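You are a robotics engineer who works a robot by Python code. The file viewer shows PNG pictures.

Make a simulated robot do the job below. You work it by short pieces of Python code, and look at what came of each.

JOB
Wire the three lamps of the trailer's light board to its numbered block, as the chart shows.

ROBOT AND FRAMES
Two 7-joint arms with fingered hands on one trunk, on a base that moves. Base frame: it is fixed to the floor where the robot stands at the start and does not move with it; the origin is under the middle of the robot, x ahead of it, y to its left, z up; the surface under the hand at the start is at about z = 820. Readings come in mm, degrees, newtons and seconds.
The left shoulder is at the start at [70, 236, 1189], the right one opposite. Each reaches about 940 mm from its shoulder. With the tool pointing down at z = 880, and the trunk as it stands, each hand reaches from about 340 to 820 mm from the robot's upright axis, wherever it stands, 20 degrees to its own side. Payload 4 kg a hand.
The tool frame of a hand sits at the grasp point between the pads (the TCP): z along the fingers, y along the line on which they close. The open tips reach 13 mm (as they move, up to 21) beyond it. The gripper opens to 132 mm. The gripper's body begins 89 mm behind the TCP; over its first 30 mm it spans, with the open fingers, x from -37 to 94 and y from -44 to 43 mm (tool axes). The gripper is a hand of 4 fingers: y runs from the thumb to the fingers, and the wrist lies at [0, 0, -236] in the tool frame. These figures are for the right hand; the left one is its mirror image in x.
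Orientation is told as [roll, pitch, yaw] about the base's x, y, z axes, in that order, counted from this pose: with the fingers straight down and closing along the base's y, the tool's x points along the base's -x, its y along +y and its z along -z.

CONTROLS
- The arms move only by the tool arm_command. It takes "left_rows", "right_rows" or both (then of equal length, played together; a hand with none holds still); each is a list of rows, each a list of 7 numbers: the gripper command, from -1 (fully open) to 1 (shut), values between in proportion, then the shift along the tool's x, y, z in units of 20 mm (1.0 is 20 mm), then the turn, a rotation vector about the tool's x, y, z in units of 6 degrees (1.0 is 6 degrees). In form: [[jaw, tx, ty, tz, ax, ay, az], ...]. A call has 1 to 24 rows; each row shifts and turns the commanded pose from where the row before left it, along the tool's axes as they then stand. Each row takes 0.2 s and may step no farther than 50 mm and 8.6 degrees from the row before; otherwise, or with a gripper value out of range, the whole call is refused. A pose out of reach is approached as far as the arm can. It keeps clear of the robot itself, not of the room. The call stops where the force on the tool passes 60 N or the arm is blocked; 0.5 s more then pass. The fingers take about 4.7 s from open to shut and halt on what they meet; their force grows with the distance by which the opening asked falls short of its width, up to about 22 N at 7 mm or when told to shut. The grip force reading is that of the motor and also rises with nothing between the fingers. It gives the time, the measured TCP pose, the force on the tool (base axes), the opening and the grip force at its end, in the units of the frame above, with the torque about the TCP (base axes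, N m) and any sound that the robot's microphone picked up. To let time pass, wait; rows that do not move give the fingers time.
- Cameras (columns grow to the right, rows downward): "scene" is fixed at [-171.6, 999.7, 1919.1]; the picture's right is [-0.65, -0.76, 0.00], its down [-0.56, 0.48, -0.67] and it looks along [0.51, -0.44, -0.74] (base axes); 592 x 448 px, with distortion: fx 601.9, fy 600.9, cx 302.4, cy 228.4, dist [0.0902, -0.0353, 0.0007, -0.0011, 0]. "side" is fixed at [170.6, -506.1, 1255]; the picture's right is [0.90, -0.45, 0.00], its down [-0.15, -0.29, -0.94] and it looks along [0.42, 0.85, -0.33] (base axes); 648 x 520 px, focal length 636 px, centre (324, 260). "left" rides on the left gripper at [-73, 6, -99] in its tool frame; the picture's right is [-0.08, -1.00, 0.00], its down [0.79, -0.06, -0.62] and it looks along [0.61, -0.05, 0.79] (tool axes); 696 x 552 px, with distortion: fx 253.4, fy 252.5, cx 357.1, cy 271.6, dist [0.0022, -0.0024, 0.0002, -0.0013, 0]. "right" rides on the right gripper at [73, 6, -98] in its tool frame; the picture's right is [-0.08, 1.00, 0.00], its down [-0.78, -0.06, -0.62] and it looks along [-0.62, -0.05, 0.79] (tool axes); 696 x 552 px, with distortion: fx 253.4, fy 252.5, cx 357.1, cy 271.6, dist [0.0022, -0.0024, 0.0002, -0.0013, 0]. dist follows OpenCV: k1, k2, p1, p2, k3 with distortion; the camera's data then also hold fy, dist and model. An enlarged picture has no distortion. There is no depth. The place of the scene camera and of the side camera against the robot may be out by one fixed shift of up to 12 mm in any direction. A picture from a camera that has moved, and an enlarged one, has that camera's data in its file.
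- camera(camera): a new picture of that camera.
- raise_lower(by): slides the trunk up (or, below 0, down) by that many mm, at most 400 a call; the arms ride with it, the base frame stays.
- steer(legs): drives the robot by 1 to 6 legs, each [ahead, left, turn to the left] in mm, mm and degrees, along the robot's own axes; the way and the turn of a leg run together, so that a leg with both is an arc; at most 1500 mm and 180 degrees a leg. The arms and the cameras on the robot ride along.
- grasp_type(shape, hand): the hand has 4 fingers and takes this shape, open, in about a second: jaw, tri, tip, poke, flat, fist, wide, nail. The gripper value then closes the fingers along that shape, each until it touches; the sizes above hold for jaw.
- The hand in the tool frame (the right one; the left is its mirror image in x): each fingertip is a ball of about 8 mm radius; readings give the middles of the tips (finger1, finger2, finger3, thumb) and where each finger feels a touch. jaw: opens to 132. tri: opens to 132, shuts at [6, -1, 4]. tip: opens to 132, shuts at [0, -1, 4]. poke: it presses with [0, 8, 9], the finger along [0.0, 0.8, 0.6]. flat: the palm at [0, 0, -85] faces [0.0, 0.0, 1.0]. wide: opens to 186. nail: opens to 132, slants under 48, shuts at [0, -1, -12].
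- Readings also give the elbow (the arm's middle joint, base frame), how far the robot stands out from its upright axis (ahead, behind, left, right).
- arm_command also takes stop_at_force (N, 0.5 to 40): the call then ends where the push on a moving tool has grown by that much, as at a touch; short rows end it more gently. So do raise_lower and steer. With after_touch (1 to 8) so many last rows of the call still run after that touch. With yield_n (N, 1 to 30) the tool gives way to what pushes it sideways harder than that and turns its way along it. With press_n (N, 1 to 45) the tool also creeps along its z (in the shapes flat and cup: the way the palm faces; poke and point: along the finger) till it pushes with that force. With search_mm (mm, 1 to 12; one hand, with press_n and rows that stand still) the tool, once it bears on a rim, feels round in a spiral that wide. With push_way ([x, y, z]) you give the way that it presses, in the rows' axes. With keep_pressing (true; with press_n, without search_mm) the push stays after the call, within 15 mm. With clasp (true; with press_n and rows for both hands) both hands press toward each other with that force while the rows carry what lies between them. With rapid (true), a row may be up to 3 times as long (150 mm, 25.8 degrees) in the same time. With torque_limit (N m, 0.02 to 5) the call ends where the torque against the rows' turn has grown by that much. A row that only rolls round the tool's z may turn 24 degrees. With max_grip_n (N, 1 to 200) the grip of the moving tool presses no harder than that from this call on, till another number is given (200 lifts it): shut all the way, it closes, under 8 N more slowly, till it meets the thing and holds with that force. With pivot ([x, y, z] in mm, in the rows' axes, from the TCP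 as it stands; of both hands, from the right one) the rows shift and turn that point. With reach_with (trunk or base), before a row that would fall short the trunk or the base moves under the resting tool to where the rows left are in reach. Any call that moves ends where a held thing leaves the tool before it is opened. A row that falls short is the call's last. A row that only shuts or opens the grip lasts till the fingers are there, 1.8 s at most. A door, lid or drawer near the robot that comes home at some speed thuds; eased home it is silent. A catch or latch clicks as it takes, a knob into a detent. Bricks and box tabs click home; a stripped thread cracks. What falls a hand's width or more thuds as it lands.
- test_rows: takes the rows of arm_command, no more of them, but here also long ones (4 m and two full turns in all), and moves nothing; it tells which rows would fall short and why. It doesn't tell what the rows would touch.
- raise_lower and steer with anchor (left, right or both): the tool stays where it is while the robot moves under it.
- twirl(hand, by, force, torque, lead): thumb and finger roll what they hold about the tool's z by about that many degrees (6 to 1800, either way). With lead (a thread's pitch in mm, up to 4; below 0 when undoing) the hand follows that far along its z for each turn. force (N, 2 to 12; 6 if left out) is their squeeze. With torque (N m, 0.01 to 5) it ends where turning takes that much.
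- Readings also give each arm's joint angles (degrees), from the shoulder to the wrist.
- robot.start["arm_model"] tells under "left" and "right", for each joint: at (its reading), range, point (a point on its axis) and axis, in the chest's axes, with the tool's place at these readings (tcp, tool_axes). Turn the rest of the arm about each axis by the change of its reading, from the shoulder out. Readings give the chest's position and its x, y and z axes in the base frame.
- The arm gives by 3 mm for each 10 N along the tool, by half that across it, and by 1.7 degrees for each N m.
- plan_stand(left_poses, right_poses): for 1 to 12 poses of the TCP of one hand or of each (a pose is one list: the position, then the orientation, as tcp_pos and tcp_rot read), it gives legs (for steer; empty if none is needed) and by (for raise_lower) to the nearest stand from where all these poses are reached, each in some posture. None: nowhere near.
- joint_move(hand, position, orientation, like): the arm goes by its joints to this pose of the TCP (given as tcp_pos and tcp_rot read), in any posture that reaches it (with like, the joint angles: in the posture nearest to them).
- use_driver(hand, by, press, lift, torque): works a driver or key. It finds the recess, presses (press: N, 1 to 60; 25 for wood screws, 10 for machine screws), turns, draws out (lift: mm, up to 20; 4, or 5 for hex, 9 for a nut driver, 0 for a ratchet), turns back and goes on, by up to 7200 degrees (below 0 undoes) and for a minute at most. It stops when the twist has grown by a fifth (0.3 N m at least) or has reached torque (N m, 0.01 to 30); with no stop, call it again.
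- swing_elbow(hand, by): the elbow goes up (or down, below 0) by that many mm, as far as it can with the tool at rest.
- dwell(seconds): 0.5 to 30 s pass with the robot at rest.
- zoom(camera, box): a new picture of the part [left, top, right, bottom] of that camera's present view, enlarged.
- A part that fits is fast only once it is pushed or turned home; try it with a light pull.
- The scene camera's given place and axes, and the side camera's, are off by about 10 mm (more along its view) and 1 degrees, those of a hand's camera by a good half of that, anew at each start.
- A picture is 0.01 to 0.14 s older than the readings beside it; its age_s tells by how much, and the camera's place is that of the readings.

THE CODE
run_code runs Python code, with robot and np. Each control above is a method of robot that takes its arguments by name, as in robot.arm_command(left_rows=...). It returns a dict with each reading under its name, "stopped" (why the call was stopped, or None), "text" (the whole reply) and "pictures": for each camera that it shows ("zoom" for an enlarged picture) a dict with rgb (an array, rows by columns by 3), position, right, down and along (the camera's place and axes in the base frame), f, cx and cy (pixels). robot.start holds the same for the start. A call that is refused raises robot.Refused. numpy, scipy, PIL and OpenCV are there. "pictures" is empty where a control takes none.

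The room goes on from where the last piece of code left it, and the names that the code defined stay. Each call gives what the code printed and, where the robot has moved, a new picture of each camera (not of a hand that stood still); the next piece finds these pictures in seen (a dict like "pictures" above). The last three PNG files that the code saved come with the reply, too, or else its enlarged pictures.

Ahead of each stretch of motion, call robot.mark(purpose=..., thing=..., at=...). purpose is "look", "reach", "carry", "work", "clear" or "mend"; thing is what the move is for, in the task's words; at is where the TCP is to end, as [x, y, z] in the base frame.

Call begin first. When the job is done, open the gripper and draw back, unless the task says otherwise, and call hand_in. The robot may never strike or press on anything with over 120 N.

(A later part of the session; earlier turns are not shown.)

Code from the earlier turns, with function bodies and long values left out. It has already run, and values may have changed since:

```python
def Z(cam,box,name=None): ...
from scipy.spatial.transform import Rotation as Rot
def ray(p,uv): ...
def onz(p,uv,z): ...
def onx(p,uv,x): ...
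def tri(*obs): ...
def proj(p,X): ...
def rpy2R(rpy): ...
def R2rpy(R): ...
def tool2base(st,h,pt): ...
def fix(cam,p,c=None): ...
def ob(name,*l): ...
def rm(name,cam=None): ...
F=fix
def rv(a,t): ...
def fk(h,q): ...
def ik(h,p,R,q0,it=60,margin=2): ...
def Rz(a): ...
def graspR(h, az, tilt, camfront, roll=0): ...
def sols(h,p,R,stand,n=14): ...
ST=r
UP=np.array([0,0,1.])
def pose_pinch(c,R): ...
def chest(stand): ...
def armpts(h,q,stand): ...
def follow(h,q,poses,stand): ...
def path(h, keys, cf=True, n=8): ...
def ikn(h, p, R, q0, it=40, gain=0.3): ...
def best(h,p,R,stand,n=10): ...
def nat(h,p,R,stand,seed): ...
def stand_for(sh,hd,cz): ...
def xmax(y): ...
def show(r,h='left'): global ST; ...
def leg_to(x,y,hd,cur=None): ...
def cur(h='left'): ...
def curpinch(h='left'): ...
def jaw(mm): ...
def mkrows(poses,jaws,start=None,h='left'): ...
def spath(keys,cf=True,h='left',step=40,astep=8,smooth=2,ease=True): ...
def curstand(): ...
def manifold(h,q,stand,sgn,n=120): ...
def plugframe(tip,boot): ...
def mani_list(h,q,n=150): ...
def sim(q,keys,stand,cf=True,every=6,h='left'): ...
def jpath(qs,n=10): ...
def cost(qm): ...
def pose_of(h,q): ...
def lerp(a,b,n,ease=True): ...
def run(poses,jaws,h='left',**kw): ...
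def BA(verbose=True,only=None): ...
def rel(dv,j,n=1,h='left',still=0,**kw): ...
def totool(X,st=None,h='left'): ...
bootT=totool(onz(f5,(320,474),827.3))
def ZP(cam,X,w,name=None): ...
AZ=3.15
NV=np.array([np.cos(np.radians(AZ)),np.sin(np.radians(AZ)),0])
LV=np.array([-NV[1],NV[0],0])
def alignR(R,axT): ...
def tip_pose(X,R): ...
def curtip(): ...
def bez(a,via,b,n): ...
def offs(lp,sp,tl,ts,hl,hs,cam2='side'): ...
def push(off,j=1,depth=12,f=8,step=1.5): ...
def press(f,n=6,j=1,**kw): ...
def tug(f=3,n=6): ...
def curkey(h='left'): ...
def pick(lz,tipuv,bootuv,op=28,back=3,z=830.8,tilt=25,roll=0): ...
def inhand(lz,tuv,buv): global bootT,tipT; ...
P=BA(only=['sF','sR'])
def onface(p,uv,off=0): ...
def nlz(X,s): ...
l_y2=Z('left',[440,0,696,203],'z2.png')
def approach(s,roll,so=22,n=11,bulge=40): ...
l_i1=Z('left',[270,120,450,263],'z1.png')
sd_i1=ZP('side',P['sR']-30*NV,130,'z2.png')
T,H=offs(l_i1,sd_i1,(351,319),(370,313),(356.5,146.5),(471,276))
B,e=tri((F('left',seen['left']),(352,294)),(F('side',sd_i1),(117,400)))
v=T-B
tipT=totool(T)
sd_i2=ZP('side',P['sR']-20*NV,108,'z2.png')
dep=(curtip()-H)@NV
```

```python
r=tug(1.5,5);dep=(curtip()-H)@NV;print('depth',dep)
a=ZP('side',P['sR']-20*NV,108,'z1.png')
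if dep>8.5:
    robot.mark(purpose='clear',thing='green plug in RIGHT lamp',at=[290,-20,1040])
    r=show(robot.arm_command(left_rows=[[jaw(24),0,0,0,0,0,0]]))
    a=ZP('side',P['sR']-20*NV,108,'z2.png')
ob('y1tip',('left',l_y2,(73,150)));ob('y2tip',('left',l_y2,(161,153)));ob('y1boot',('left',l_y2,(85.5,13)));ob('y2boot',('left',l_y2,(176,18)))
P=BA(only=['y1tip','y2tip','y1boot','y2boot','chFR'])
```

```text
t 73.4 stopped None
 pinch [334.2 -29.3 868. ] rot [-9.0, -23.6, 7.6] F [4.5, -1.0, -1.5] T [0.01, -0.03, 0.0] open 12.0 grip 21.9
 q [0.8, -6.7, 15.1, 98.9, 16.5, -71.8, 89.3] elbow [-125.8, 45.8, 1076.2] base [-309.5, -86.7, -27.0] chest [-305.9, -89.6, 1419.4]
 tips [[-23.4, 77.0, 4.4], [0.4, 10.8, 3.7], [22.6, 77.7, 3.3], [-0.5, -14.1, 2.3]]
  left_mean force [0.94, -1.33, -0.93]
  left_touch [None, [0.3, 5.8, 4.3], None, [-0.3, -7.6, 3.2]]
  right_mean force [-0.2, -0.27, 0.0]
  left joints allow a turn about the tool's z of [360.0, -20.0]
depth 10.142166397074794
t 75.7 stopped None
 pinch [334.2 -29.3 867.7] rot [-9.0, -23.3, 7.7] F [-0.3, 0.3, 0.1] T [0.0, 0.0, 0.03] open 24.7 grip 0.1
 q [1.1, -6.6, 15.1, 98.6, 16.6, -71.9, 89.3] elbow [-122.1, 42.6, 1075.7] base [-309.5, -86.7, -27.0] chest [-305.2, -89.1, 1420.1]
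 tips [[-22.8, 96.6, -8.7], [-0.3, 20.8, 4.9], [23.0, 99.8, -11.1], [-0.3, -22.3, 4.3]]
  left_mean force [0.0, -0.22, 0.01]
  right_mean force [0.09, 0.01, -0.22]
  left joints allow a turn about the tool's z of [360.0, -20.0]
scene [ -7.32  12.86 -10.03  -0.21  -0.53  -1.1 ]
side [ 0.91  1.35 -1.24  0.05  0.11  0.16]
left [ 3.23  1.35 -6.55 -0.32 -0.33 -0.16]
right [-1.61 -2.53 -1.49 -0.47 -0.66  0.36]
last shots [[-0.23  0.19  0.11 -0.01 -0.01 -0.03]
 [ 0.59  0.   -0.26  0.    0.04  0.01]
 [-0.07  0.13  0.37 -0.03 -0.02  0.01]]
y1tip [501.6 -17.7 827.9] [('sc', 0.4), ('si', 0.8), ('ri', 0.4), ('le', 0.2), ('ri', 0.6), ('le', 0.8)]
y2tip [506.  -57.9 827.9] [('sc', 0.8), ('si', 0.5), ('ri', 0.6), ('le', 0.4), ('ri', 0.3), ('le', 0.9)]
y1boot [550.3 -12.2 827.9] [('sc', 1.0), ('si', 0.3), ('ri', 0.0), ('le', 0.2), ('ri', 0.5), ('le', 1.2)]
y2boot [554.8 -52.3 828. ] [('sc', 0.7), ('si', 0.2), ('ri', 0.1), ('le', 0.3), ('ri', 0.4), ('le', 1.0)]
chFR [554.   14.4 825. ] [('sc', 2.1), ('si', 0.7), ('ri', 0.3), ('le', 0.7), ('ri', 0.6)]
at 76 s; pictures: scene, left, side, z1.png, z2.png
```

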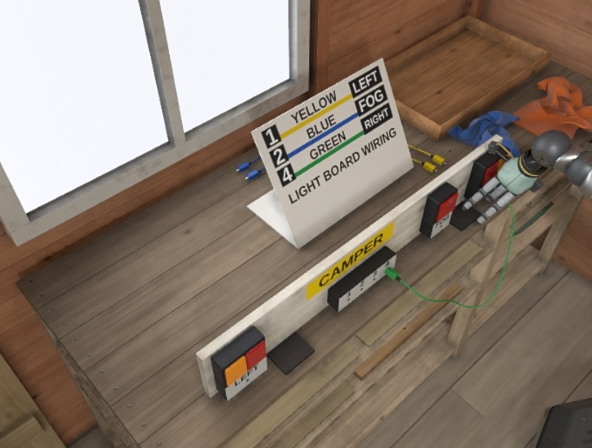

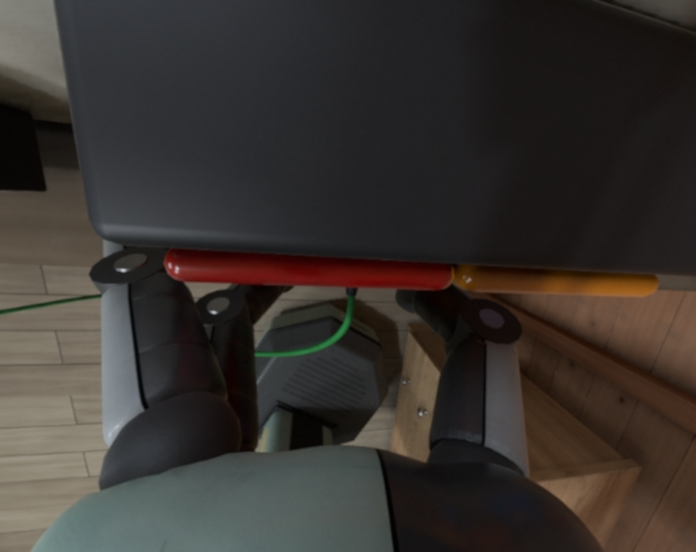

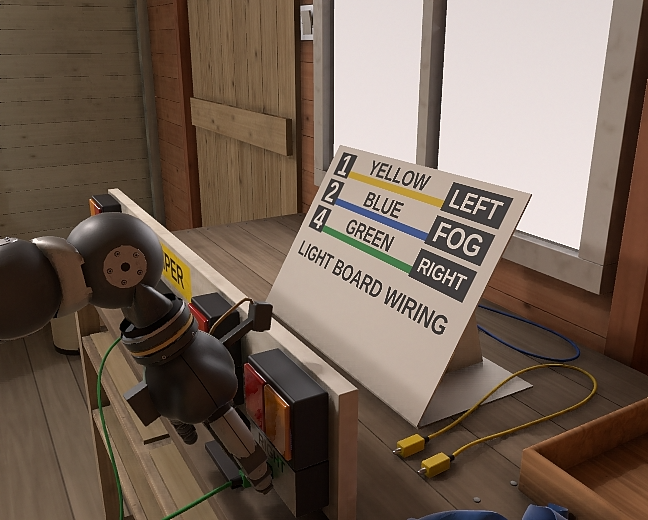

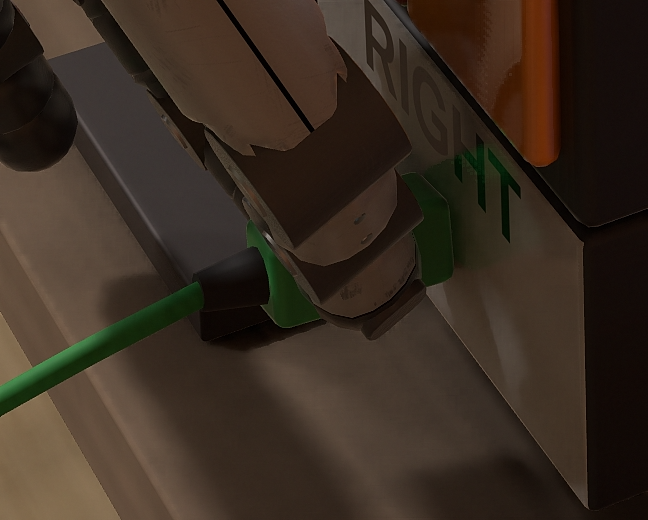

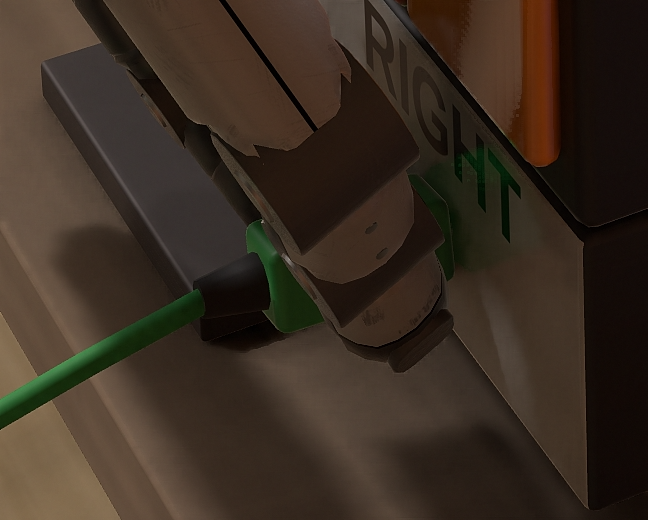

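```python
k=curkey();R=cur()[1];print(k)
keys1=[k,(k[0]-R[:,2]*45-8*NV,)+k[1:],([280,-35,1000],-10,20,0),([310,-40,1020],-95,10,0)]
q=sim(ST['left_joint angles'],keys1,curstand())
c,az,d=plugframe(P['y1tip'],P['y1boot']);az-=360;gc=c-3*d;gc[2]=831;print(gc,az)
for bx in (-100,-130):
    sY=(bx,-87,-27,1419);dx=np.array([bx+309.5,0,0])
    keys2=[(np.array([310,-40,1020])+dx,-95,10,0),(gc+[-5,-15,110],az,14,0),(gc+[0,0,22],az,14,0),(gc,az,14,0)]
    print(bx);q2=sim(q,keys2,sY,every=3)
    keys3=[(gc,az,14,0),(gc+[0,-25,120],az,14,0),([520,-50,1100],-100,15,0),([510,-10,1250],-10,45,0),([530,60,1480],AZ,85,0)]
    print(' lift');q3=sim(q2,keys3,sY,every=3)
```

```text
(array([334.172, -29.256, 867.69 ]), np.float64(4.115204480932095), np.float64(23.558952699117707), np.float64(-8.260655490411688))
      [ 286.  -34. 1001.] [   2.    0.   10.  118.   14. -102.   70.] 0.0 el [ -97.   76. 1075.]
      [ 301.  -37. 1018.] [  14.   -7.   24.  109.   -0. -113.   26.] 8.0 el [ -50.   11. 1093.]
      [ 311.  -39. 1024.] [  13.   -0.   14.  106.   16. -113.   -6.] 36.2 el [ -40.   47. 1089.]
[528.92  -14.648 831.   ] -173.54507301539843
-100
      [ 521.  -37. 1005.] [  17.   -7.   26.  101.   -9. -113.  -13.] 36.8 el [ 170.    5. 1096.]
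      [523. -34. 981.] [  16.    1.   15.   94.   16. -113.  -50.] 35.1 el [ 190.   45. 1095.]
      [525. -30. 949.] [  21.   -1.   23.   85.   -9. -113.  -57.] 24.7 el [ 207.   26. 1105.]
      [530. -16. 855.] [  23.    5.   15.   67.   10. -104.  -82.] 0.0 el [ 233.   47. 1115.]
      [530. -15. 835.] [  24.    5.   16.   63.   10. -100.  -83.] 0.0 el [ 236.   45. 1116.]
 lift
      [530. -34. 931.] [  23.    4.   13.   79.   12. -113.  -78.] 12.2 el [ 229.   45. 1113.]
      [ 527.  -43. 1006.] [  18.   -7.   26.   96.  -13. -113.  -42.] 63.5 el [ 179.    1. 1100.]
      [ 524.  -45. 1054.] [  12.   -5.   16.  107.   12. -113.  -34.] 90.5 el [ 151.   23. 1087.]
      [ 521.  -43. 1098.] [  13.  -20.   30.  116.  -13. -113.   -2.] 113.0 el [ 116.  -48. 1102.]
      [ 518.  -37. 1139.] [   9.  -11.   20.  123.   12. -113.    6.] 99.7 el [ 120.    1. 1086.]
      [ 514.  -28. 1177.] [  19.  -21.   37.  130.  -13. -113.   33.] 68.9 el [ 141.  -67. 1116.]
      [ 511.  -17. 1220.] [  15.   -8.   21.  138.   12. -113.   50.] 30.8 el [ 156.    0. 1094.]
      [ 511.    1. 1283.] [  32.  -21.   38.  142.  -34. -113.   87.] 17.8 el [ 197.  -95. 1152.]
      [ 518.   32. 1387.] [  50.  -21.   43.  142.  -67. -113.  115.] 42.6 el [ 263. -127. 1226.]
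      [ 525.   60. 1480.] [  65.  -21.   50.  142.  -82. -110.  126.] 41.1 el [ 300. -143. 1297.]
-130
      [ 499.  -37. 1005.] [  18.   -7.   27.   99.   -9. -113.  -13.] 34.5 el [ 149.    5. 1099.]
      [509. -34. 981.] [  20.    2.   15.   90.   16. -113.  -51.] 29.2 el [ 181.   43. 1104.]
      [520. -30. 949.] [  27.    1.   24.   78.  -11. -113.  -55.] 13.9 el [ 210.   23. 1122.]
      [530. -16. 855.] [  29.    6.   21.   57.  -12. -101.  -66.] 0.0 el [ 235.   44. 1134.]
      [530. -15. 835.] [ 30.   7.  21.  53. -11. -97. -66.] 0.0 el [ 240.   47. 1137.]
 lift
      [530. -34. 931.] [  30.    3.   22.   69.  -10. -113.  -63.] 0.0 el [ 232.   27. 1135.]
      [ 527.  -43. 1006.] [  25.   -2.   24.   86.   -7. -113.  -45.] 49.2 el [ 197.   13. 1118.]
      [ 524.  -45. 1054.] [  20.   -0.   16.   97.   18. -113.  -38.] 70.9 el [ 174.   30. 1103.]
      [ 521.  -43. 1098.] [  20.  -12.   30.  108.   -7. -113.   -4.] 87.7 el [ 143.  -29. 1108.]
      [ 518.  -37. 1139.] [  16.   -8.   20.  116.   18. -113.    4.] 89.7 el [ 133.   -2. 1096.]
      [ 514.  -28. 1177.] [  23.  -20.   35.  124.   -7. -113.   33.] 64.9 el [ 130.  -71. 1123.]
      [ 511.  -17. 1220.] [  19.   -6.   22.  132.   14. -113.   48.] 30.9 el [ 155.    0. 1103.]
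      [ 511.    1. 1283.] [  22.   -1.   21.  140.   -2. -111.   82.] 0.1 el [ 184.   21. 1109.]
      [ 518.   32. 1387.] [  48.  -21.   46.  142.  -67. -108.  114.] 15.3 el [ 228. -123. 1216.]
      [ 525.   60. 1480.] [  56.  -15.   47.  142.  -82. -101.  127.] 20.8 el [ 271. -108. 1249.]
at 76 s; pictures: none, as the robot has not moved
```

```python
def keyR(d,h='left',cf=True): return rv([0,1,0],-np.radians(d[6]))@graspR(h,d[3],d[4],cf,d[5])
def spath(keys,cf=True,h='left',step=40,astep=8,smooth=2,ease=True):
    K=np.array([(list(k[0])+list(k[1:])+[0])[:7] for k in keys],float)
    for _ in range(smooth):
        if len(K)<3: break
        N=[K[0]]
        for i,(a,b) in enumerate(zip(K[:-1],K[1:])):
            if i>0: N.append(.75*a+.25*b)
            if i<len(K)-2: N.append(.25*a+.75*b)
        K=np.array(N+[K[-1]])
    D=np.vstack([np.linspace(a,b,20,endpoint=False) for a,b in zip(K[:-1],K[1:])]+[K[-1:]])
    PP=[pose_pinch(d[:3],keyR(d,h,cf)) for d in D]
    ds=[max(np.linalg.norm(b[0]-a[0])/step,np.degrees(Rot.from_matrix(a[1].T@b[1]).magnitude())/astep) for a,b in zip(PP[:-1],PP[1:])]
    s=np.r_[0,np.cumsum(ds)]
    n=max(1,int(np.ceil(s[-1]+(1 if ease else 0))));w=np.ones(n)
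    if ease and n>2: w[0]=w[-1]=.5
    u=np.cumsum(w)/w.sum()*s[-1]
    E=np.array([np.interp(u,s,D[:,i]) for i in range(7)]).T
    return [pose_pinch(d[:3],keyR(d,h,cf)) for d in E]
def test(ps):
    k=int(np.ceil(len(ps)/23));sub=ps[k-1::k]
    if len(ps)%k: sub=sub+ps[-1:]
    t=robot.test_rows(left_rows=mkrows(sub,1))['text'].split('\n')[0];print(t);return t.startswith('every')
keys1=[k,(k[0]-R[:,2]*45-8*NV,)+k[1:],([280,-35,1000],-5,20,0,3),([320,-40,1020],-50,14,0,15)]
q=sim(ST['left_joint angles'],keys1,curstand());test(spath(keys1))
for bx in (-140,):
    sY=(bx,-87,-27,1419);dx=np.array([bx+309.5,0,0])
    keys2=[(np.array([320,-40,1020])+dx,-50,14,0,15),([520,-45,1000],-140,14,0,22),(gc+[-5,-12,100],az,14,0,6),(gc+[0,0,22],az,14,0),(gc,az,14,0)]
    print(bx);q2=sim(q,keys2,sY,every=3)
    keys3=[(gc,az,14,0),(gc+[0,-20,100],az,14,0,3),([550,-55,1080],-130,14,0,42),([560,-10,1280],-30,14,0,58),([570,60,1480],AZ,14,0,80)]
    print(' lift');q3=sim(q2,keys3,sY,every=3)
```

```text
[ 295.  -36. 1011.] [ -1.   4.   5. 121.  17. -95.  73.] 0.0 el [-105.  104. 1074.]
      [ 319.  -39. 1024.] [  4.  -5.  16. 118.   7. -96.  42.] 0.1 el [ -96.   46. 1077.]
every row is in reach
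-140
      [ 495.  -40. 1020.] [  9.  -9.  23. 115.  -0. -98.  22.] 0.0 el [  84.   11. 1084.]
      [ 503.  -41. 1015.] [  14.  -11.   28.  111.   -9. -101.    1.] 0.0 el [ 104.   -7. 1093.]
      [ 511.  -42. 1007.] [  18.  -10.   30.  106.  -17. -105.  -16.] 0.0 el [ 128.   -9. 1100.]
      [519. -41. 993.] [  21.   -7.   30.   98.  -25. -108.  -30.] 0.0 el [ 153.   -3. 1107.]
      [523. -32. 955.] [  26.   -2.   30.   83.  -31. -111.  -43.] 0.0 el [ 191.   10. 1121.]
      [530. -16. 855.] [ 33.   8.  25.  51. -31. -99. -49.] 0.2 el [ 245.   50. 1148.]
      [530. -15. 835.] [ 34.  10.  22.  45. -30. -94. -50.] 0.0 el [ 253.   56. 1153.]
 lift
      [531. -33. 931.] [  30.    1.   30.   71.  -34. -110.  -45.] 0.1 el [ 219.   18. 1135.]
      [ 539.  -44. 1007.] [  24.   -5.   29.   96.  -31. -108.  -34.] 0.0 el [ 173.   -0. 1114.]
      [ 545.  -48. 1066.] [  19.   -8.   27.  111.  -27. -100.  -21.] 0.0 el [ 138.   -2. 1101.]
      [ 549.  -43. 1119.] [ 15. -10.  27. 121. -21. -93.  -9.] 0.0 el [ 115.   -7. 1095.]
      [ 551.  -35. 1168.] [ 13. -12.  27. 127. -13. -86.   5.] 0.1 el [  99.  -13. 1093.]
      [ 553.  -24. 1215.] [ 11.  -9.  22. 132.  -4. -81.  22.] 0.2 el [  95.    6. 1087.]
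      [ 556.   -8. 1273.] [  7.   7.  11. 136.  13. -77.  47.] 0.1 el [ 119.   96. 1083.]
      [ 559.   16. 1353.] [  9.  42.  -7. 139.  40. -76.  80.] 0.2 el [ 200.  261. 1168.]
      [ 565.   54. 1461.] [ 19.  59. -12. 139.  53. -76.  99.] 0.2 el [ 243.  310. 1254.]
      [ 566.   60. 1480.] [ 21.  58. -12. 139.  53. -75. 100.] 0.1 el [ 248.  306. 1255.]
at 76 s; pictures: scene, side
```

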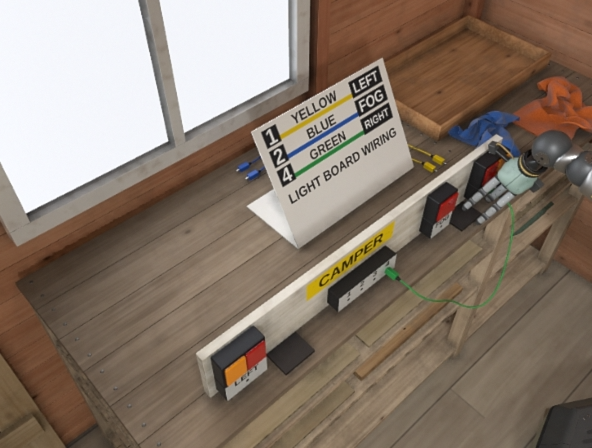

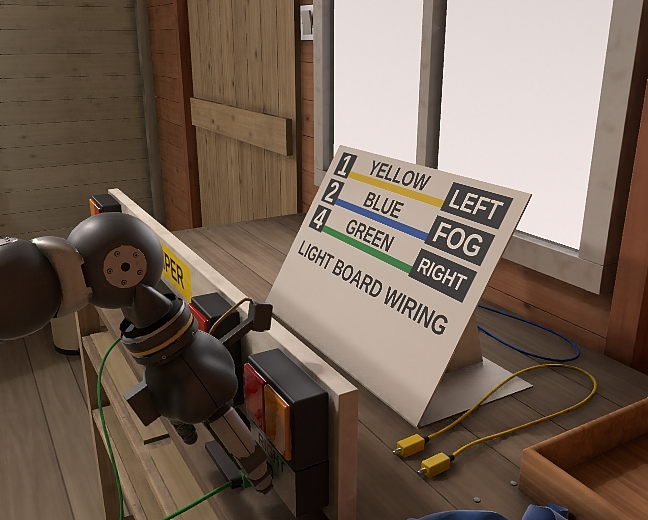

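```python
def seg(a,b,r,n=4): return [(np.array(a)*(1-s)+np.array(b)*s,r) for s in np.linspace(0,1,n)]
def handspheres(shut=False):
    S=[]
    tipy=([76,4],[72,-16],[62,-43]) if shut else ([102,-12],[90,-27],[67,-48])
    for x in (-23,23):
        S+=[(np.array([x,*tipy[0]]),8)]+seg([x,*tipy[1]],[x,*tipy[2]],12,3)+seg([x,*tipy[2]],[x,30,-88],12)
    S+=[(np.array([0,20,5.]),8)]+seg([0,34,-12],[0,48,-38],12,3)+seg([0,48,-38],[0,30,-88],12)
    S+=[(np.array([0,-22,3.]),10)]+seg([0,-36,-14],[0,-52,-42],14,3)+seg([0,-52,-42],[0,-28,-88],14)
    S+=[(np.array([x,y,-112.]),28) for x in (-13,13) for y in (-19,19)]+seg([0,0,-140],[0,0,-236],38)+[(np.array([44,0,-120.]),20)]
    S+=[(np.array([-80,6,-108.]),20),(np.array([-55,6,-112.]),8)]
    return np.array([s[0] for s in S],float),np.array([s[1] for s in S],float)
def boxd(X,o,M,lo,hi):
    v=(X-o)@M;dd=np.maximum(np.array(lo)-v,v-np.array(hi));return np.linalg.norm(np.maximum(dd,0),axis=1)+np.minimum(dd.max(1),0)
BM=np.array([NV,LV,UP]).T
cu=P['chFL']-P['chFR'];cW=np.linalg.norm(cu);cu/=cW;cvv=P['chTR']-P['chFR'];cvv-=cu*(cvv@cu);cH=np.linalg.norm(cvv);cvv/=cH;CM=np.array([cu,cvv,np.cross(cu,cvv)]).T
def obst(X):
    o=P['s4']*[1,1,0];D={}
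    D['board']=boxd(X,o,BM,[36,-440,820],[56,462,971])
    D['block']=boxd(X,o,BM,[0,-28,847],[36,148,896])
    for s,w in (('sL',50),('sF',35),('sR',50)):
        l=(P[s]-o)@LV;D[s]=boxd(X,o,BM,[-4,l-w,847],[36,l+w,966])
    D['chart']=boxd(X,P['chFR'],CM,[0,0,-4],[cW,cH,4])
    g=np.array([715,363,820.]);back=np.cross(cu,cvv);back*=np.sign(back[0])
    D['gusset']=np.maximum(boxd(X,g,BM,[-180,-8,0],[0,0,240]),-(X-P['chFR'])@back)
    D['wall']=(np.array([935,78,0])-X)@NV
    D['frame']=boxd(X,np.array([908,79,0.]),BM,[0,-200,900],[40,1200,2000])
    D['tray']=boxd(X,np.array([595,-110,0.]),BM,[0,-400,820],[300,0,875])
    return D
def clear(q,keys,stand,shut=False,cf=True,ps=None):
    ps=ps or spath(keys,cf,step=20,astep=5);res=follow('left',np.array(q,float),ps,stand);C,Rr=handspheres(shut);out={}
    for i,((p,R),(qq,e)) in enumerate(zip(ps,res)):
        a=armpts('left',qq,stand);A=seg(a[1],a[3],58,6)+seg(a[3],a[4],42,10)+seg(a[4],a[5],42,3)
        for nm,X,rr in (('hand',p+C@R.T,Rr),('arm',np.array([s[0] for s in A]),np.array([s[1] for s in A]))):
            for o,dv in obst(X).items():
                m=(dv-rr).min()
                if m<out.get((nm,o),(45,))[0]: out[(nm,o)]=(round(float(m)),f'{i+1}/{len(ps)}')
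    print('  clearance',out,'maxerr',round(max(e for _,e in res),1));return res[-1][0]
q=clear(ST['left_joint angles'],keys1,curstand());q=clear(q,keys2,sY);q=clear(q,keys3,sY,True)
r=run(spath(keys1,step=35),jaw(24))
robot.mark(purpose='reach',thing='yellow lead, first plug',at=[gc[0],gc[1],835])
r=show(robot.steer(legs=[leg_to(-140,-87,ST['robot x, y, heading'][2])]))
a=ZP('side',P['sR']-20*NV,108,'z2.png')
```

```text
clearance {('hand', 'board'): (29, '1/17'), ('hand', 'sF'): (33, '1/17'), ('hand', 'sR'): (10, '1/17')} maxerr 0.3
  clearance {('hand', 'tray'): (16, '31/31'), ('hand', 'chart'): (8, '31/31')} maxerr 0.3
  clearance {('hand', 'chart'): (12, '1/46'), ('hand', 'tray'): (25, '2/46')} maxerr 0.3
t 78.4 stopped None
 pinch [ 315.7  -41.5 1020.9] rot [12.7, -23.2, -54.2] F [-0.4, -0.3, -0.3] T [0.01, 0.01, 0.0] open 24.7 grip 0.2
 q [3.8, -3.4, 13.6, 119.7, 8.7, -96.8, 42.6] elbow [-96.4, 52.6, 1076.1] base [-309.6, -86.7, -27.0] chest [-305.1, -89.0, 1420.1]
 tips [[-22.5, 101.3, -11.2], [-0.3, 20.8, 4.9], [22.4, 101.8, -12.0], [0.1, -21.7, 3.1]]
  left joints allow a turn about the tool's z of [70.0, -160.0]
t 80.6 stopped None
 pinch [ 493.1  -44.3 1021.6] rot [12.6, -23.3, -54.2] F [0.2, -0.2, -0.8] T [-0.01, 0.0, 0.0] open 24.7 grip 0.0
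 q [3.8, -3.4, 13.6, 119.7, 8.7, -96.7, 42.7] elbow [76.6, 53.5, 1076.9] base [-134.9, -90.3, -26.7] chest [-130.3, -91.6, 1418.7]
 tips [[-22.5, 101.3, -11.2], [-0.3, 20.8, 4.9], [22.4, 101.8, -12.0], [0.1, -21.7, 3.1]]
at 81 s; pictures: scene, right, left, side, z2.png
```

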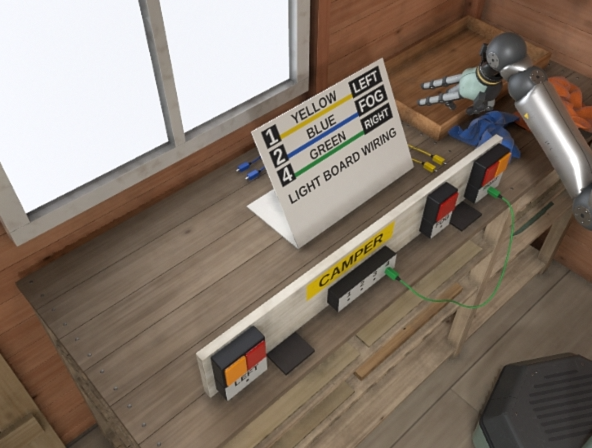

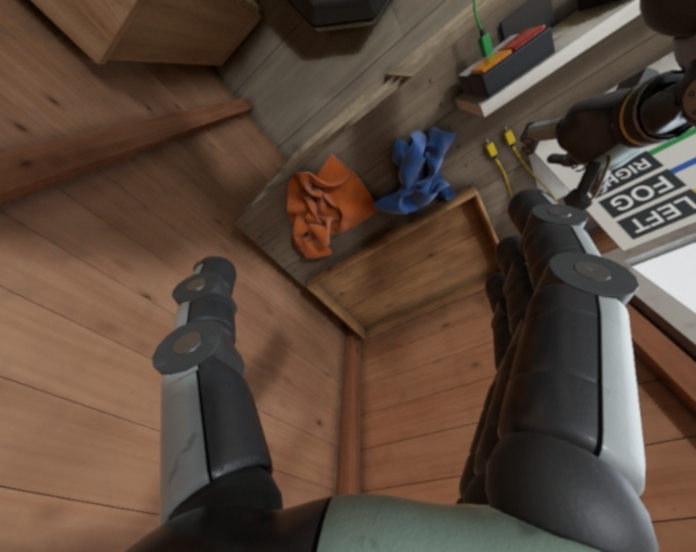

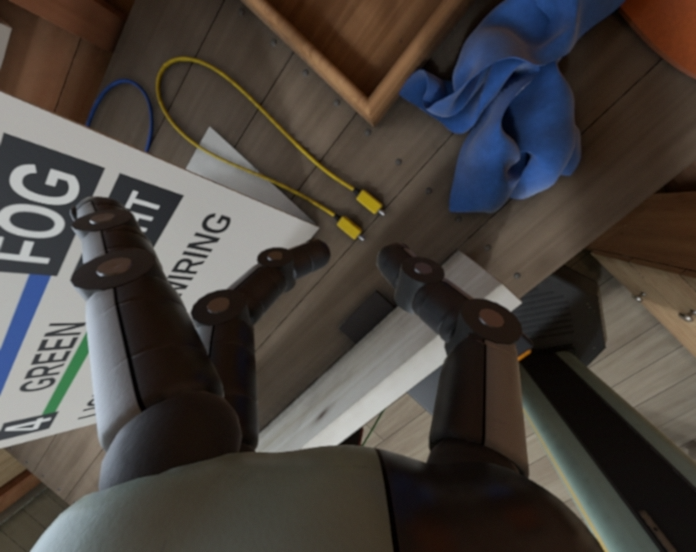

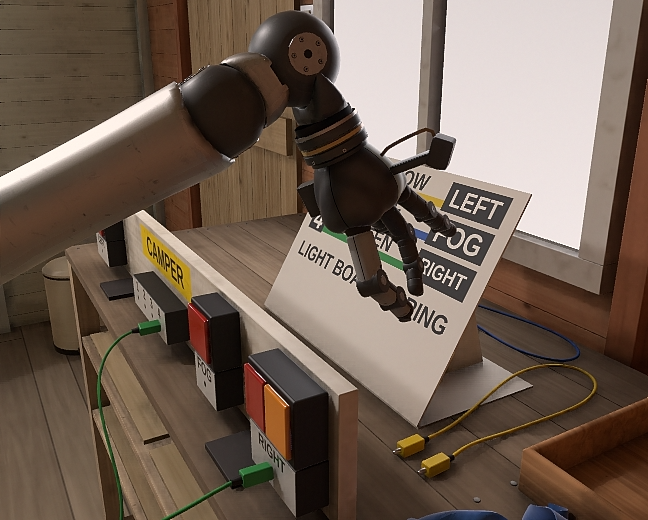

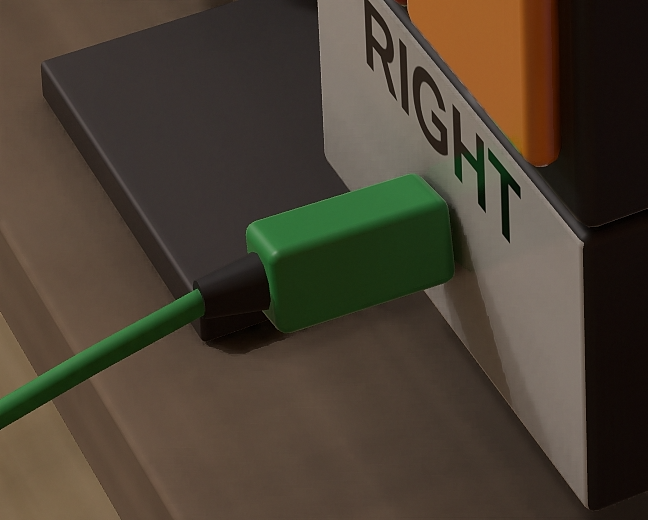

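```python
print('tray corner',onz(F('left',seen['left']),(374,126),820).round())
keys2=[(curpinch(),-50,14,0,15),([520,-45,1000],-140,14,0,22),(gc+[-5,-12,100],az,14,0,6),(gc+[0,0,24],az,14,0)]
clear(ST['left_joint angles'],keys2,curstand())
ps=spath(keys2,step=30)
if test(ps): r=run(ps,jaw(24))
l_y3=Z('left',[240,130,480,320],'z1.png');a=Z('side',[330,220,600,490],'z2.png')
```

```text
tray corner [ 586. -118.  820.]
  clearance {('hand', 'tray'): (16, '30/30'), ('hand', 'chart'): (15, '30/30')} maxerr 0.3
every row is in reach
t 84.8 stopped None
 pinch [526.6 -15.2 855.2] rot [0.1, -14.2, -173.5] F [0.1, 0.3, -0.3] T [-0.03, -0.03, 0.0] open 24.7 grip 0.1
 q [30.6, 6.5, 26.0, 56.3, -28.8, -101.9, -52.3] elbow [235.4, 44.1, 1135.2] base [-135.0, -90.3, -26.7] chest [-130.2, -90.3, 1418.1]
 tips [[-22.5, 101.3, -11.2], [-0.3, 20.8, 4.9], [22.4, 101.8, -12.0], [0.1, -21.7, 3.1]]
  left joints allow a turn about the tool's z of [170.0, -330.0]
at 85 s; pictures: scene, left, side, z1.png, z2.png
```

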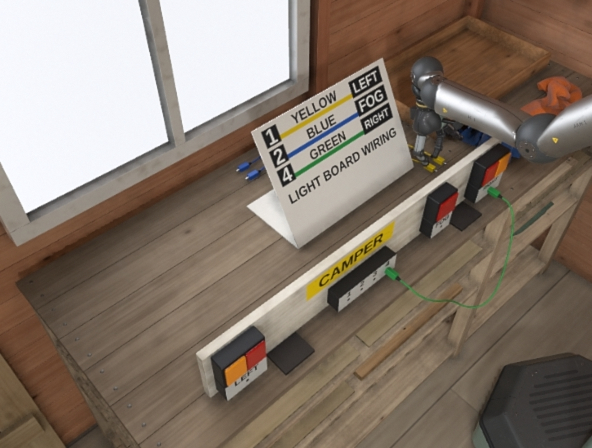

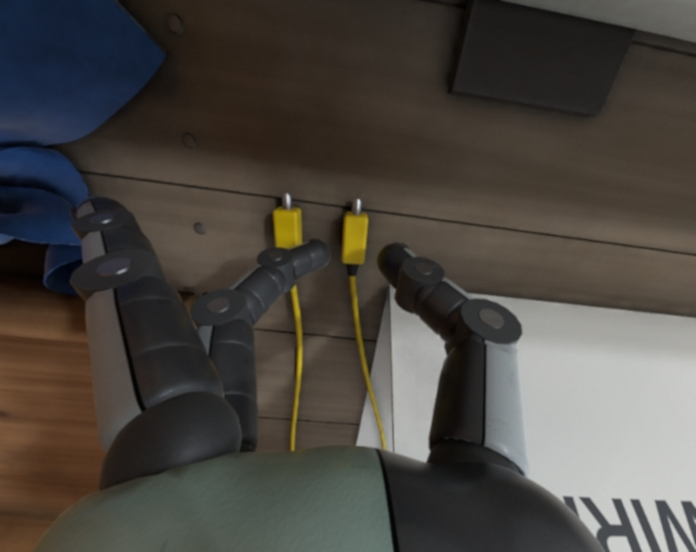

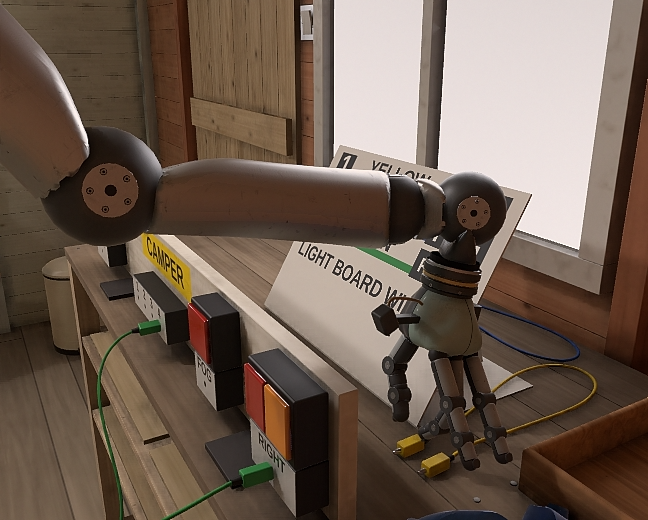

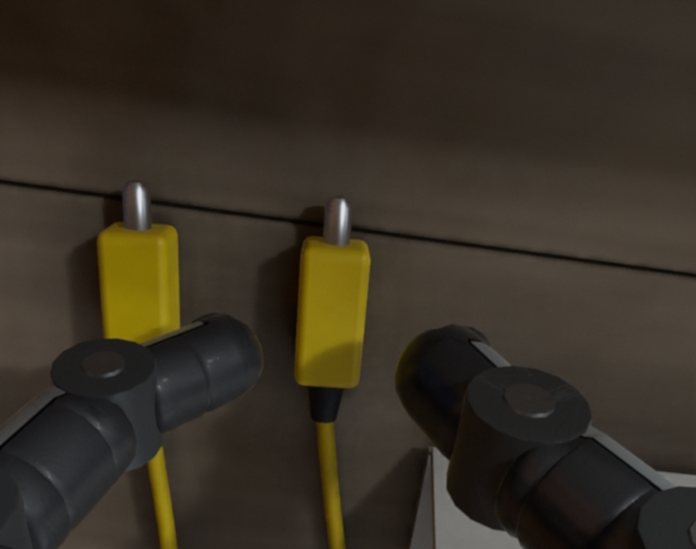

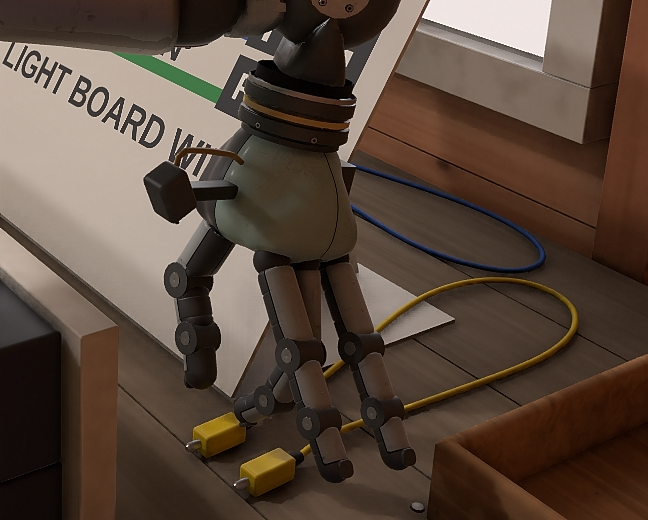

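```python
gc,az=pick(l_y3,(338,199),(325,420),op=24,back=2,z=830.8,tilt=14)
if np.linalg.norm(curpinch()-gc)<2.8:
    r=show(robot.arm_command(left_rows=[[1,0,0,0,0,0,0]]*2))
l_y4=Z('left',[240,130,480,320],'z1.png');a=Z('side',[375,410,485,500],'z2.png')
```

```text
plug [524.996 -13.083 827.4  ] 187.27519450621492
t 86.3 stopped None
 pinch [525.  -12.8 830.7] rot [-0.4, -13.8, -172.8] F [-0.1, -0.2, 0.9] T [0.01, 0.0, 0.01] open 24.3 grip 0.1
 q [30.8, 8.1, 23.5, 51.3, -27.6, -96.9, -51.8] elbow [238.1, 49.8, 1139.5] base [-135.0, -90.3, -26.7] chest [-130.5, -90.3, 1418.1]
 tips [[-22.5, 101.3, -11.2], [-0.3, 20.8, 4.9], [22.4, 101.8, -12.0], [0.1, -21.7, 3.1]]
  left_touch [None, [1.1, 35.8, 0.8], None, None]
  left joints allow a turn about the tool's z of [170.0, -320.0]
aim [526.979 -12.83  830.8  ]
t 88.0 stopped None
 pinch [524.9 -12.7 830.5] rot [-0.4, -13.8, -172.8] F [-0.8, -0.3, 1.0] T [0.05, 0.01, -0.01] open 10.7 grip 9.8
 q [30.7, 8.2, 23.5, 51.3, -27.6, -96.9, -51.8] elbow [238.1, 49.8, 1139.5] base [-135.0, -90.3, -26.7] chest [-130.5, -90.4, 1418.1]
 tips [[-23.3, 88.9, -1.1], [-0.1, 13.0, 5.7], [22.6, 87.2, 0.3], [-0.3, -13.9, 3.3]]
  left_mean force [-0.04, 0.26, 0.74]
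  left_touch [None, [0.2, 6.4, 4.8], None, [-0.2, -7.7, 3.6]]
  right_mean force [0.02, 0.09, -0.1]
  left joints allow a turn about the tool's z of [170.0, -320.0]
at 88 s; pictures: scene, left, side, z1.png, z2.png
```

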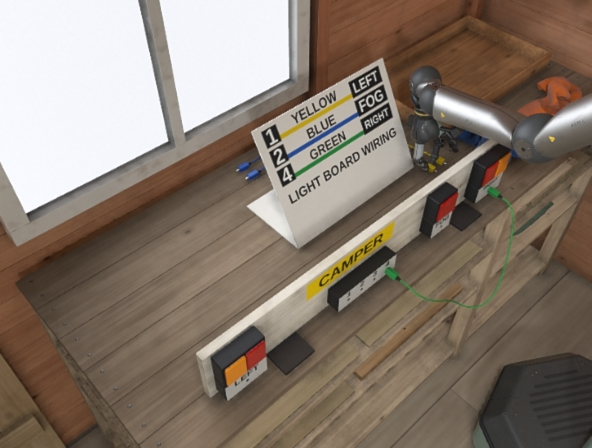

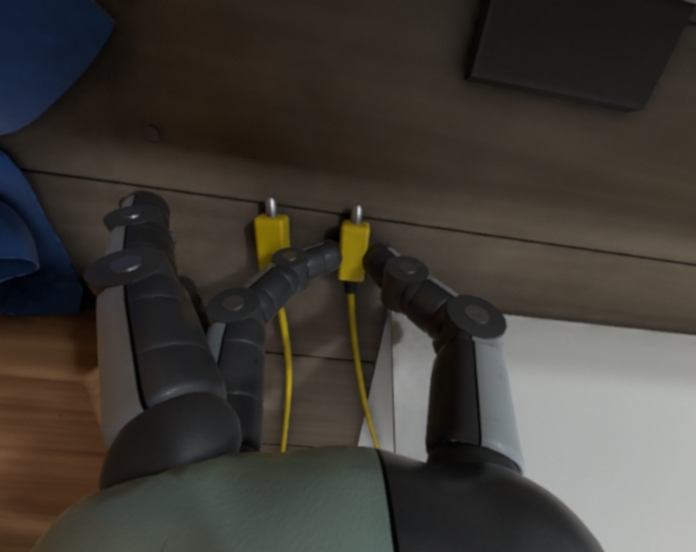

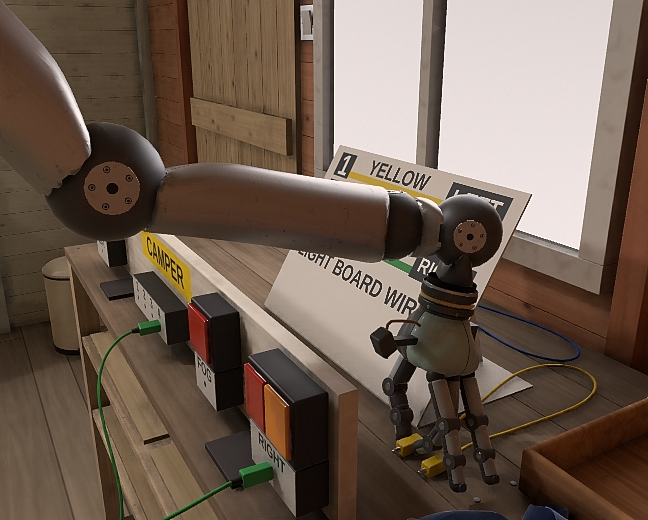

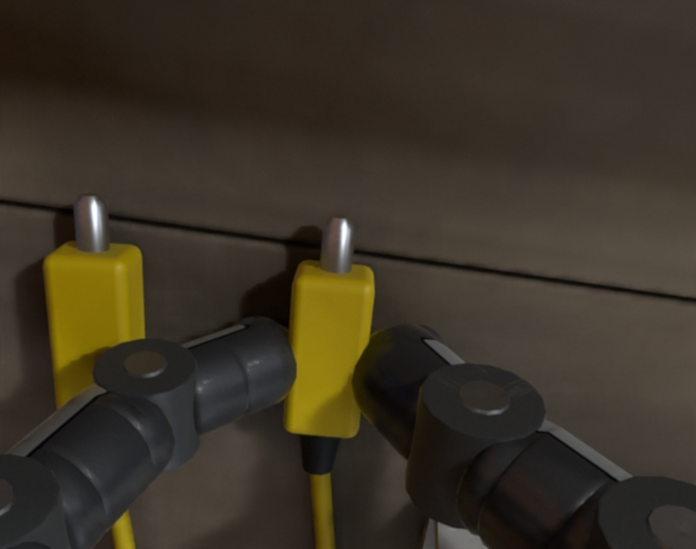

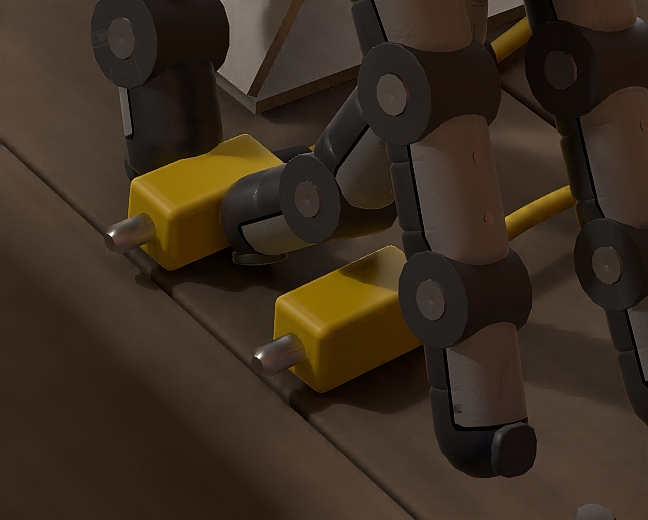

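```python
inhand(l_y4,(339,220),(318,471))
robot.mark(purpose='carry',thing='yellow lead to socket 1',at=[540,0,1300])
k=curkey();k=(k[0],k[1]-360 if k[1]>0 else k[1],k[2],k[3])
keys3=[k,(k[0]+[0,-20,100],k[1],14,0,3),([550,-55,1080],-130,14,0,42),([540,-20,1300],-30,14,0,60)]
clear(ST['left_joint angles'],keys3,curstand(),True)
ps=spath(keys3,step=28,astep=8);print(len(ps))
if test(ps): r=run(ps,1)
```

```text
tipT [-22.747  -1.302  13.423] bootT [25.825 -0.855  1.489] 50.01885354938382
  clearance {('hand', 'chart'): (13, '1/37'), ('hand', 'tray'): (29, '2/37')} maxerr 0.2
24
every row is in reach
t 93.4 stopped None
 pinch [ 541.7  -19.4 1301.1] rot [54.8, -58.3, -66.2] F [0.0, -0.1, 0.1] T [0.0, -0.02, 0.02] open 11.1 grip 9.9
 q [6.1, 51.0, -10.1, 141.9, 20.0, -81.4, 99.8] elbow [201.3, 300.0, 1200.2] base [-135.1, -90.4, -26.7] chest [-132.5, -91.2, 1419.4]
 tips [[-23.0, 76.9, 3.9], [-0.1, 13.0, 5.7], [22.6, 87.2, 0.3], [-0.3, -12.9, 3.0]]
  left_touch [None, [0.2, 7.4, 3.9], None, [-0.3, -6.1, 2.5]]
  left joints allow a turn about the tool's z of [310.0, -90.0]
at 94 s; pictures: scene, left, side
```

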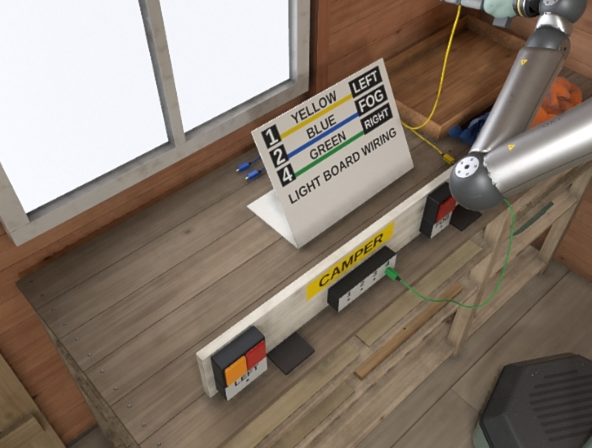

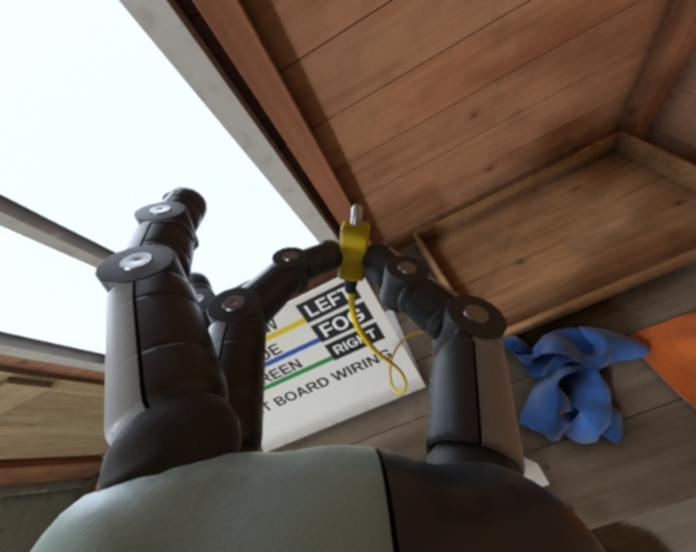

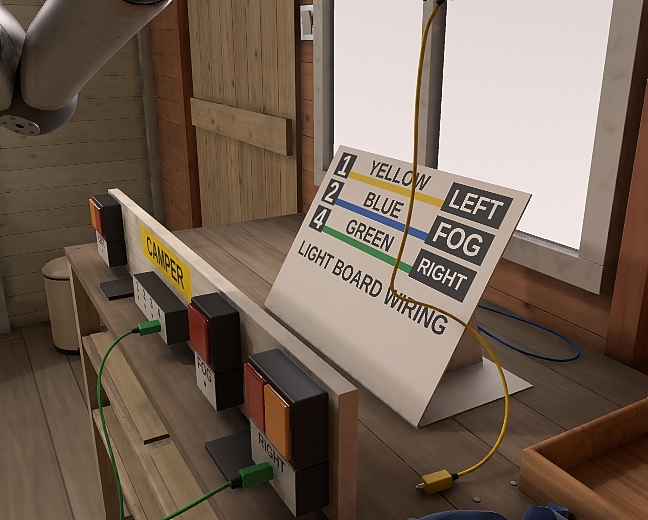

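```python
keys=[(curpinch(),-30,14,0,60),([520,40,1430],0,14,0,62),([495,200,1540],20,14,0,66)]
sim(ST['left_joint angles'],keys,curstand(),every=2)
ps=spath(keys,step=24,astep=8);print(len(ps))
if test(ps): r=run(ps,1)
```

```text
[ 529.    4. 1351.] [ 77.  73. -95. 142.  82. -91.  89.] 21.2 el [ 291.  320. 1389.]
      [ 518.   40. 1414.] [ 102.   76. -108.  142.   82. -103.   93.] 29.9 el [ 283.  330. 1435.]
      [ 508.   94. 1465.] [  51.   78.  -38.  142.   82. -111.   89.] 18.6 el [ 261.  349. 1384.]
      [ 498.  154. 1509.] [  27.   58.   11.  142.   61. -113.   84.] 11.0 el [ 265.  304. 1275.]
      [ 491.  200. 1541.] [  52.   16.   37.  142.    0. -113.   89.] 9.2 el [ 332.   67. 1240.]
15
left hand would fall short: row 3, 4, 5, 6, 7, 9 (row 3: joint 4 at its end (1 is at the shoulder); short by 9.0 mm and 2.0 degrees; another posture of the arm reaches the last pose; with reach_with the robot looks for a place from which the rows are in reach)
at 94 s; pictures: scene, side
```

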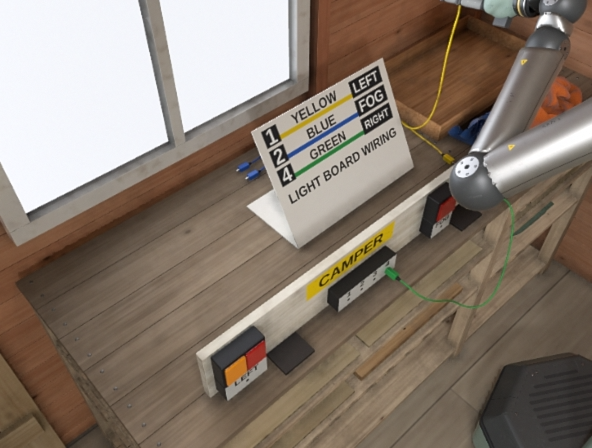

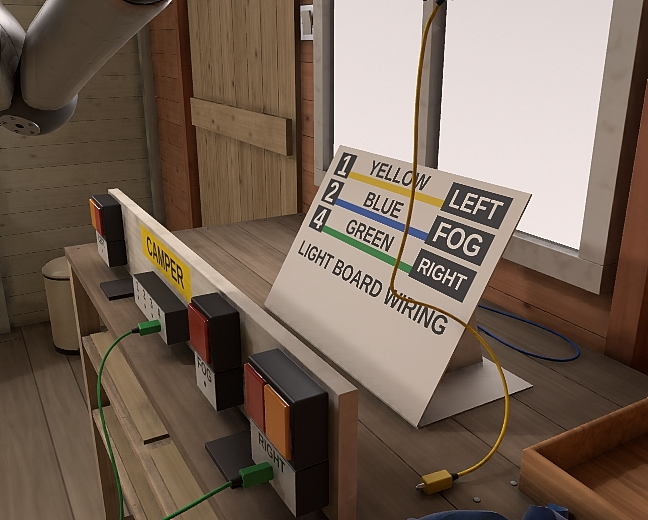

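```python
keys=[(curpinch(),-30,14,0,60),([610,-30,1400],-10,14,0,66),([590,-30,1555],AZ,14,0,78)]
sim(ST['left_joint angles'],keys,curstand(),every=2)
ps=spath(keys,step=22,astep=8);print(len(ps))
if test(ps): r=run(ps,1)
```

```text
[ 570.  -24. 1350.] [ 17.  49. -13. 136.  20. -82. 105.] 0.2 el [ 238.  272. 1206.]
      [ 597.  -29. 1421.] [ 33.  52. -21. 131.  20. -85. 117.] 0.1 el [ 284.  260. 1249.]
      [ 593.  -29. 1498.] [ 46.  55. -27. 130.  18. -89. 127.] 0.0 el [ 312.  254. 1293.]
      [ 585.  -30. 1555.] [ 56.  55. -30. 129.  16. -91. 132.] 0.0 el [ 329.  245. 1322.]
14
every row is in reach
t 96.8 stopped None
 pinch [ 589.2  -28.9 1554.5] rot [-123.0, -86.5, 124.0] F [-0.3, 0.0, -1.1] T [0.01, -0.01, 0.0] open 10.4 grip 9.6
 q [56.6, 55.2, -30.9, 129.7, 15.3, -92.3, 132.6] elbow [332.0, 247.1, 1326.4] base [-135.0, -90.3, -26.7] chest [-132.0, -90.1, 1418.9]
 tips [[-23.0, 76.9, 3.9], [-0.1, 13.0, 5.7], [22.8, 78.1, 3.7], [-0.8, -13.7, 2.9]]
  left_touch [None, [0.2, 7.0, 5.5], None, [-0.1, -7.5, 3.1]]
  left joints allow a turn about the tool's z of [350.0, -50.0]
at 97 s; pictures: scene, left, side
```

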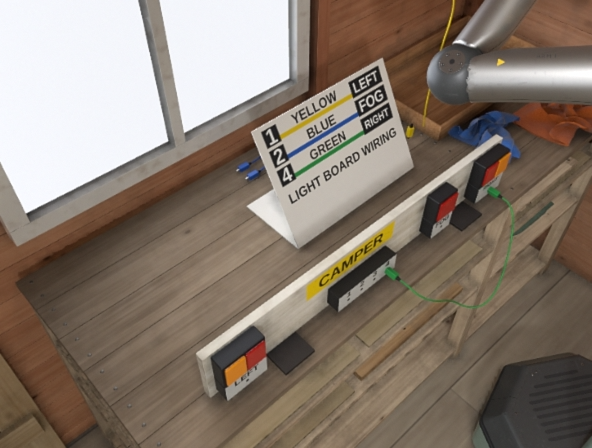

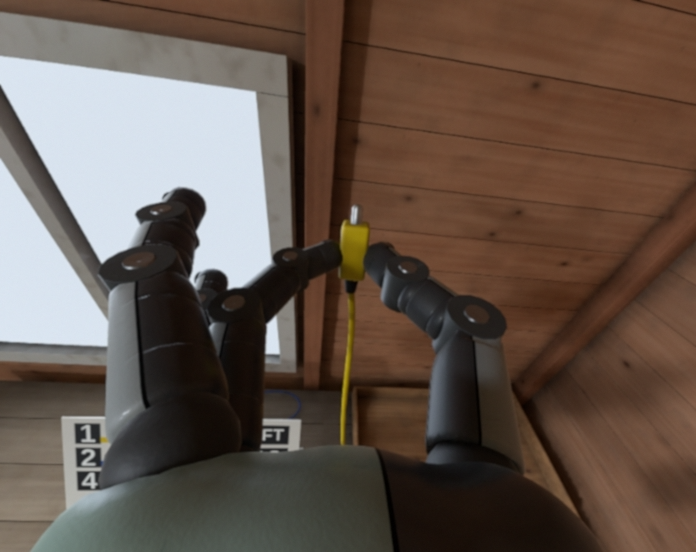

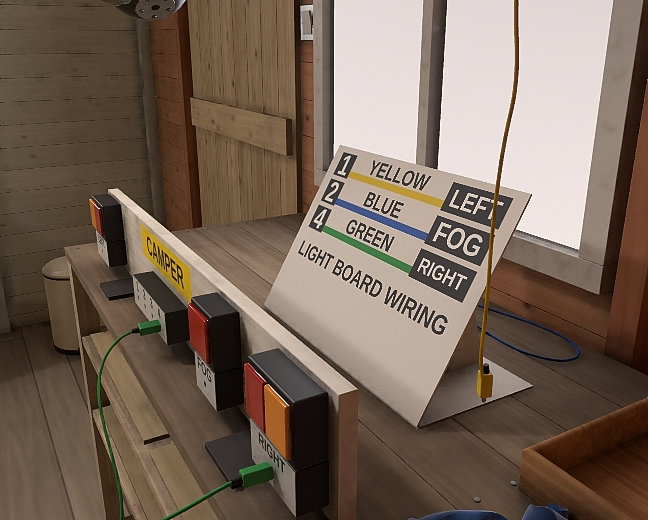

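```python
a=Z('side',[430,335,538,422],'z1.png');b=Z('scene',[375,95,455,156],'z2.png')
X,e=tri((F('side',seen['side']),(485,385)),(F('scene',seen['scene']),(410,131)));print(X,e)
c_=ZP('right',X,80,'z3.png')
```

```text
[616.5 -24.7 886.1] [1.4, 1.4]
at 102 s; pictures: z1.png, z2.png, z3.png
```

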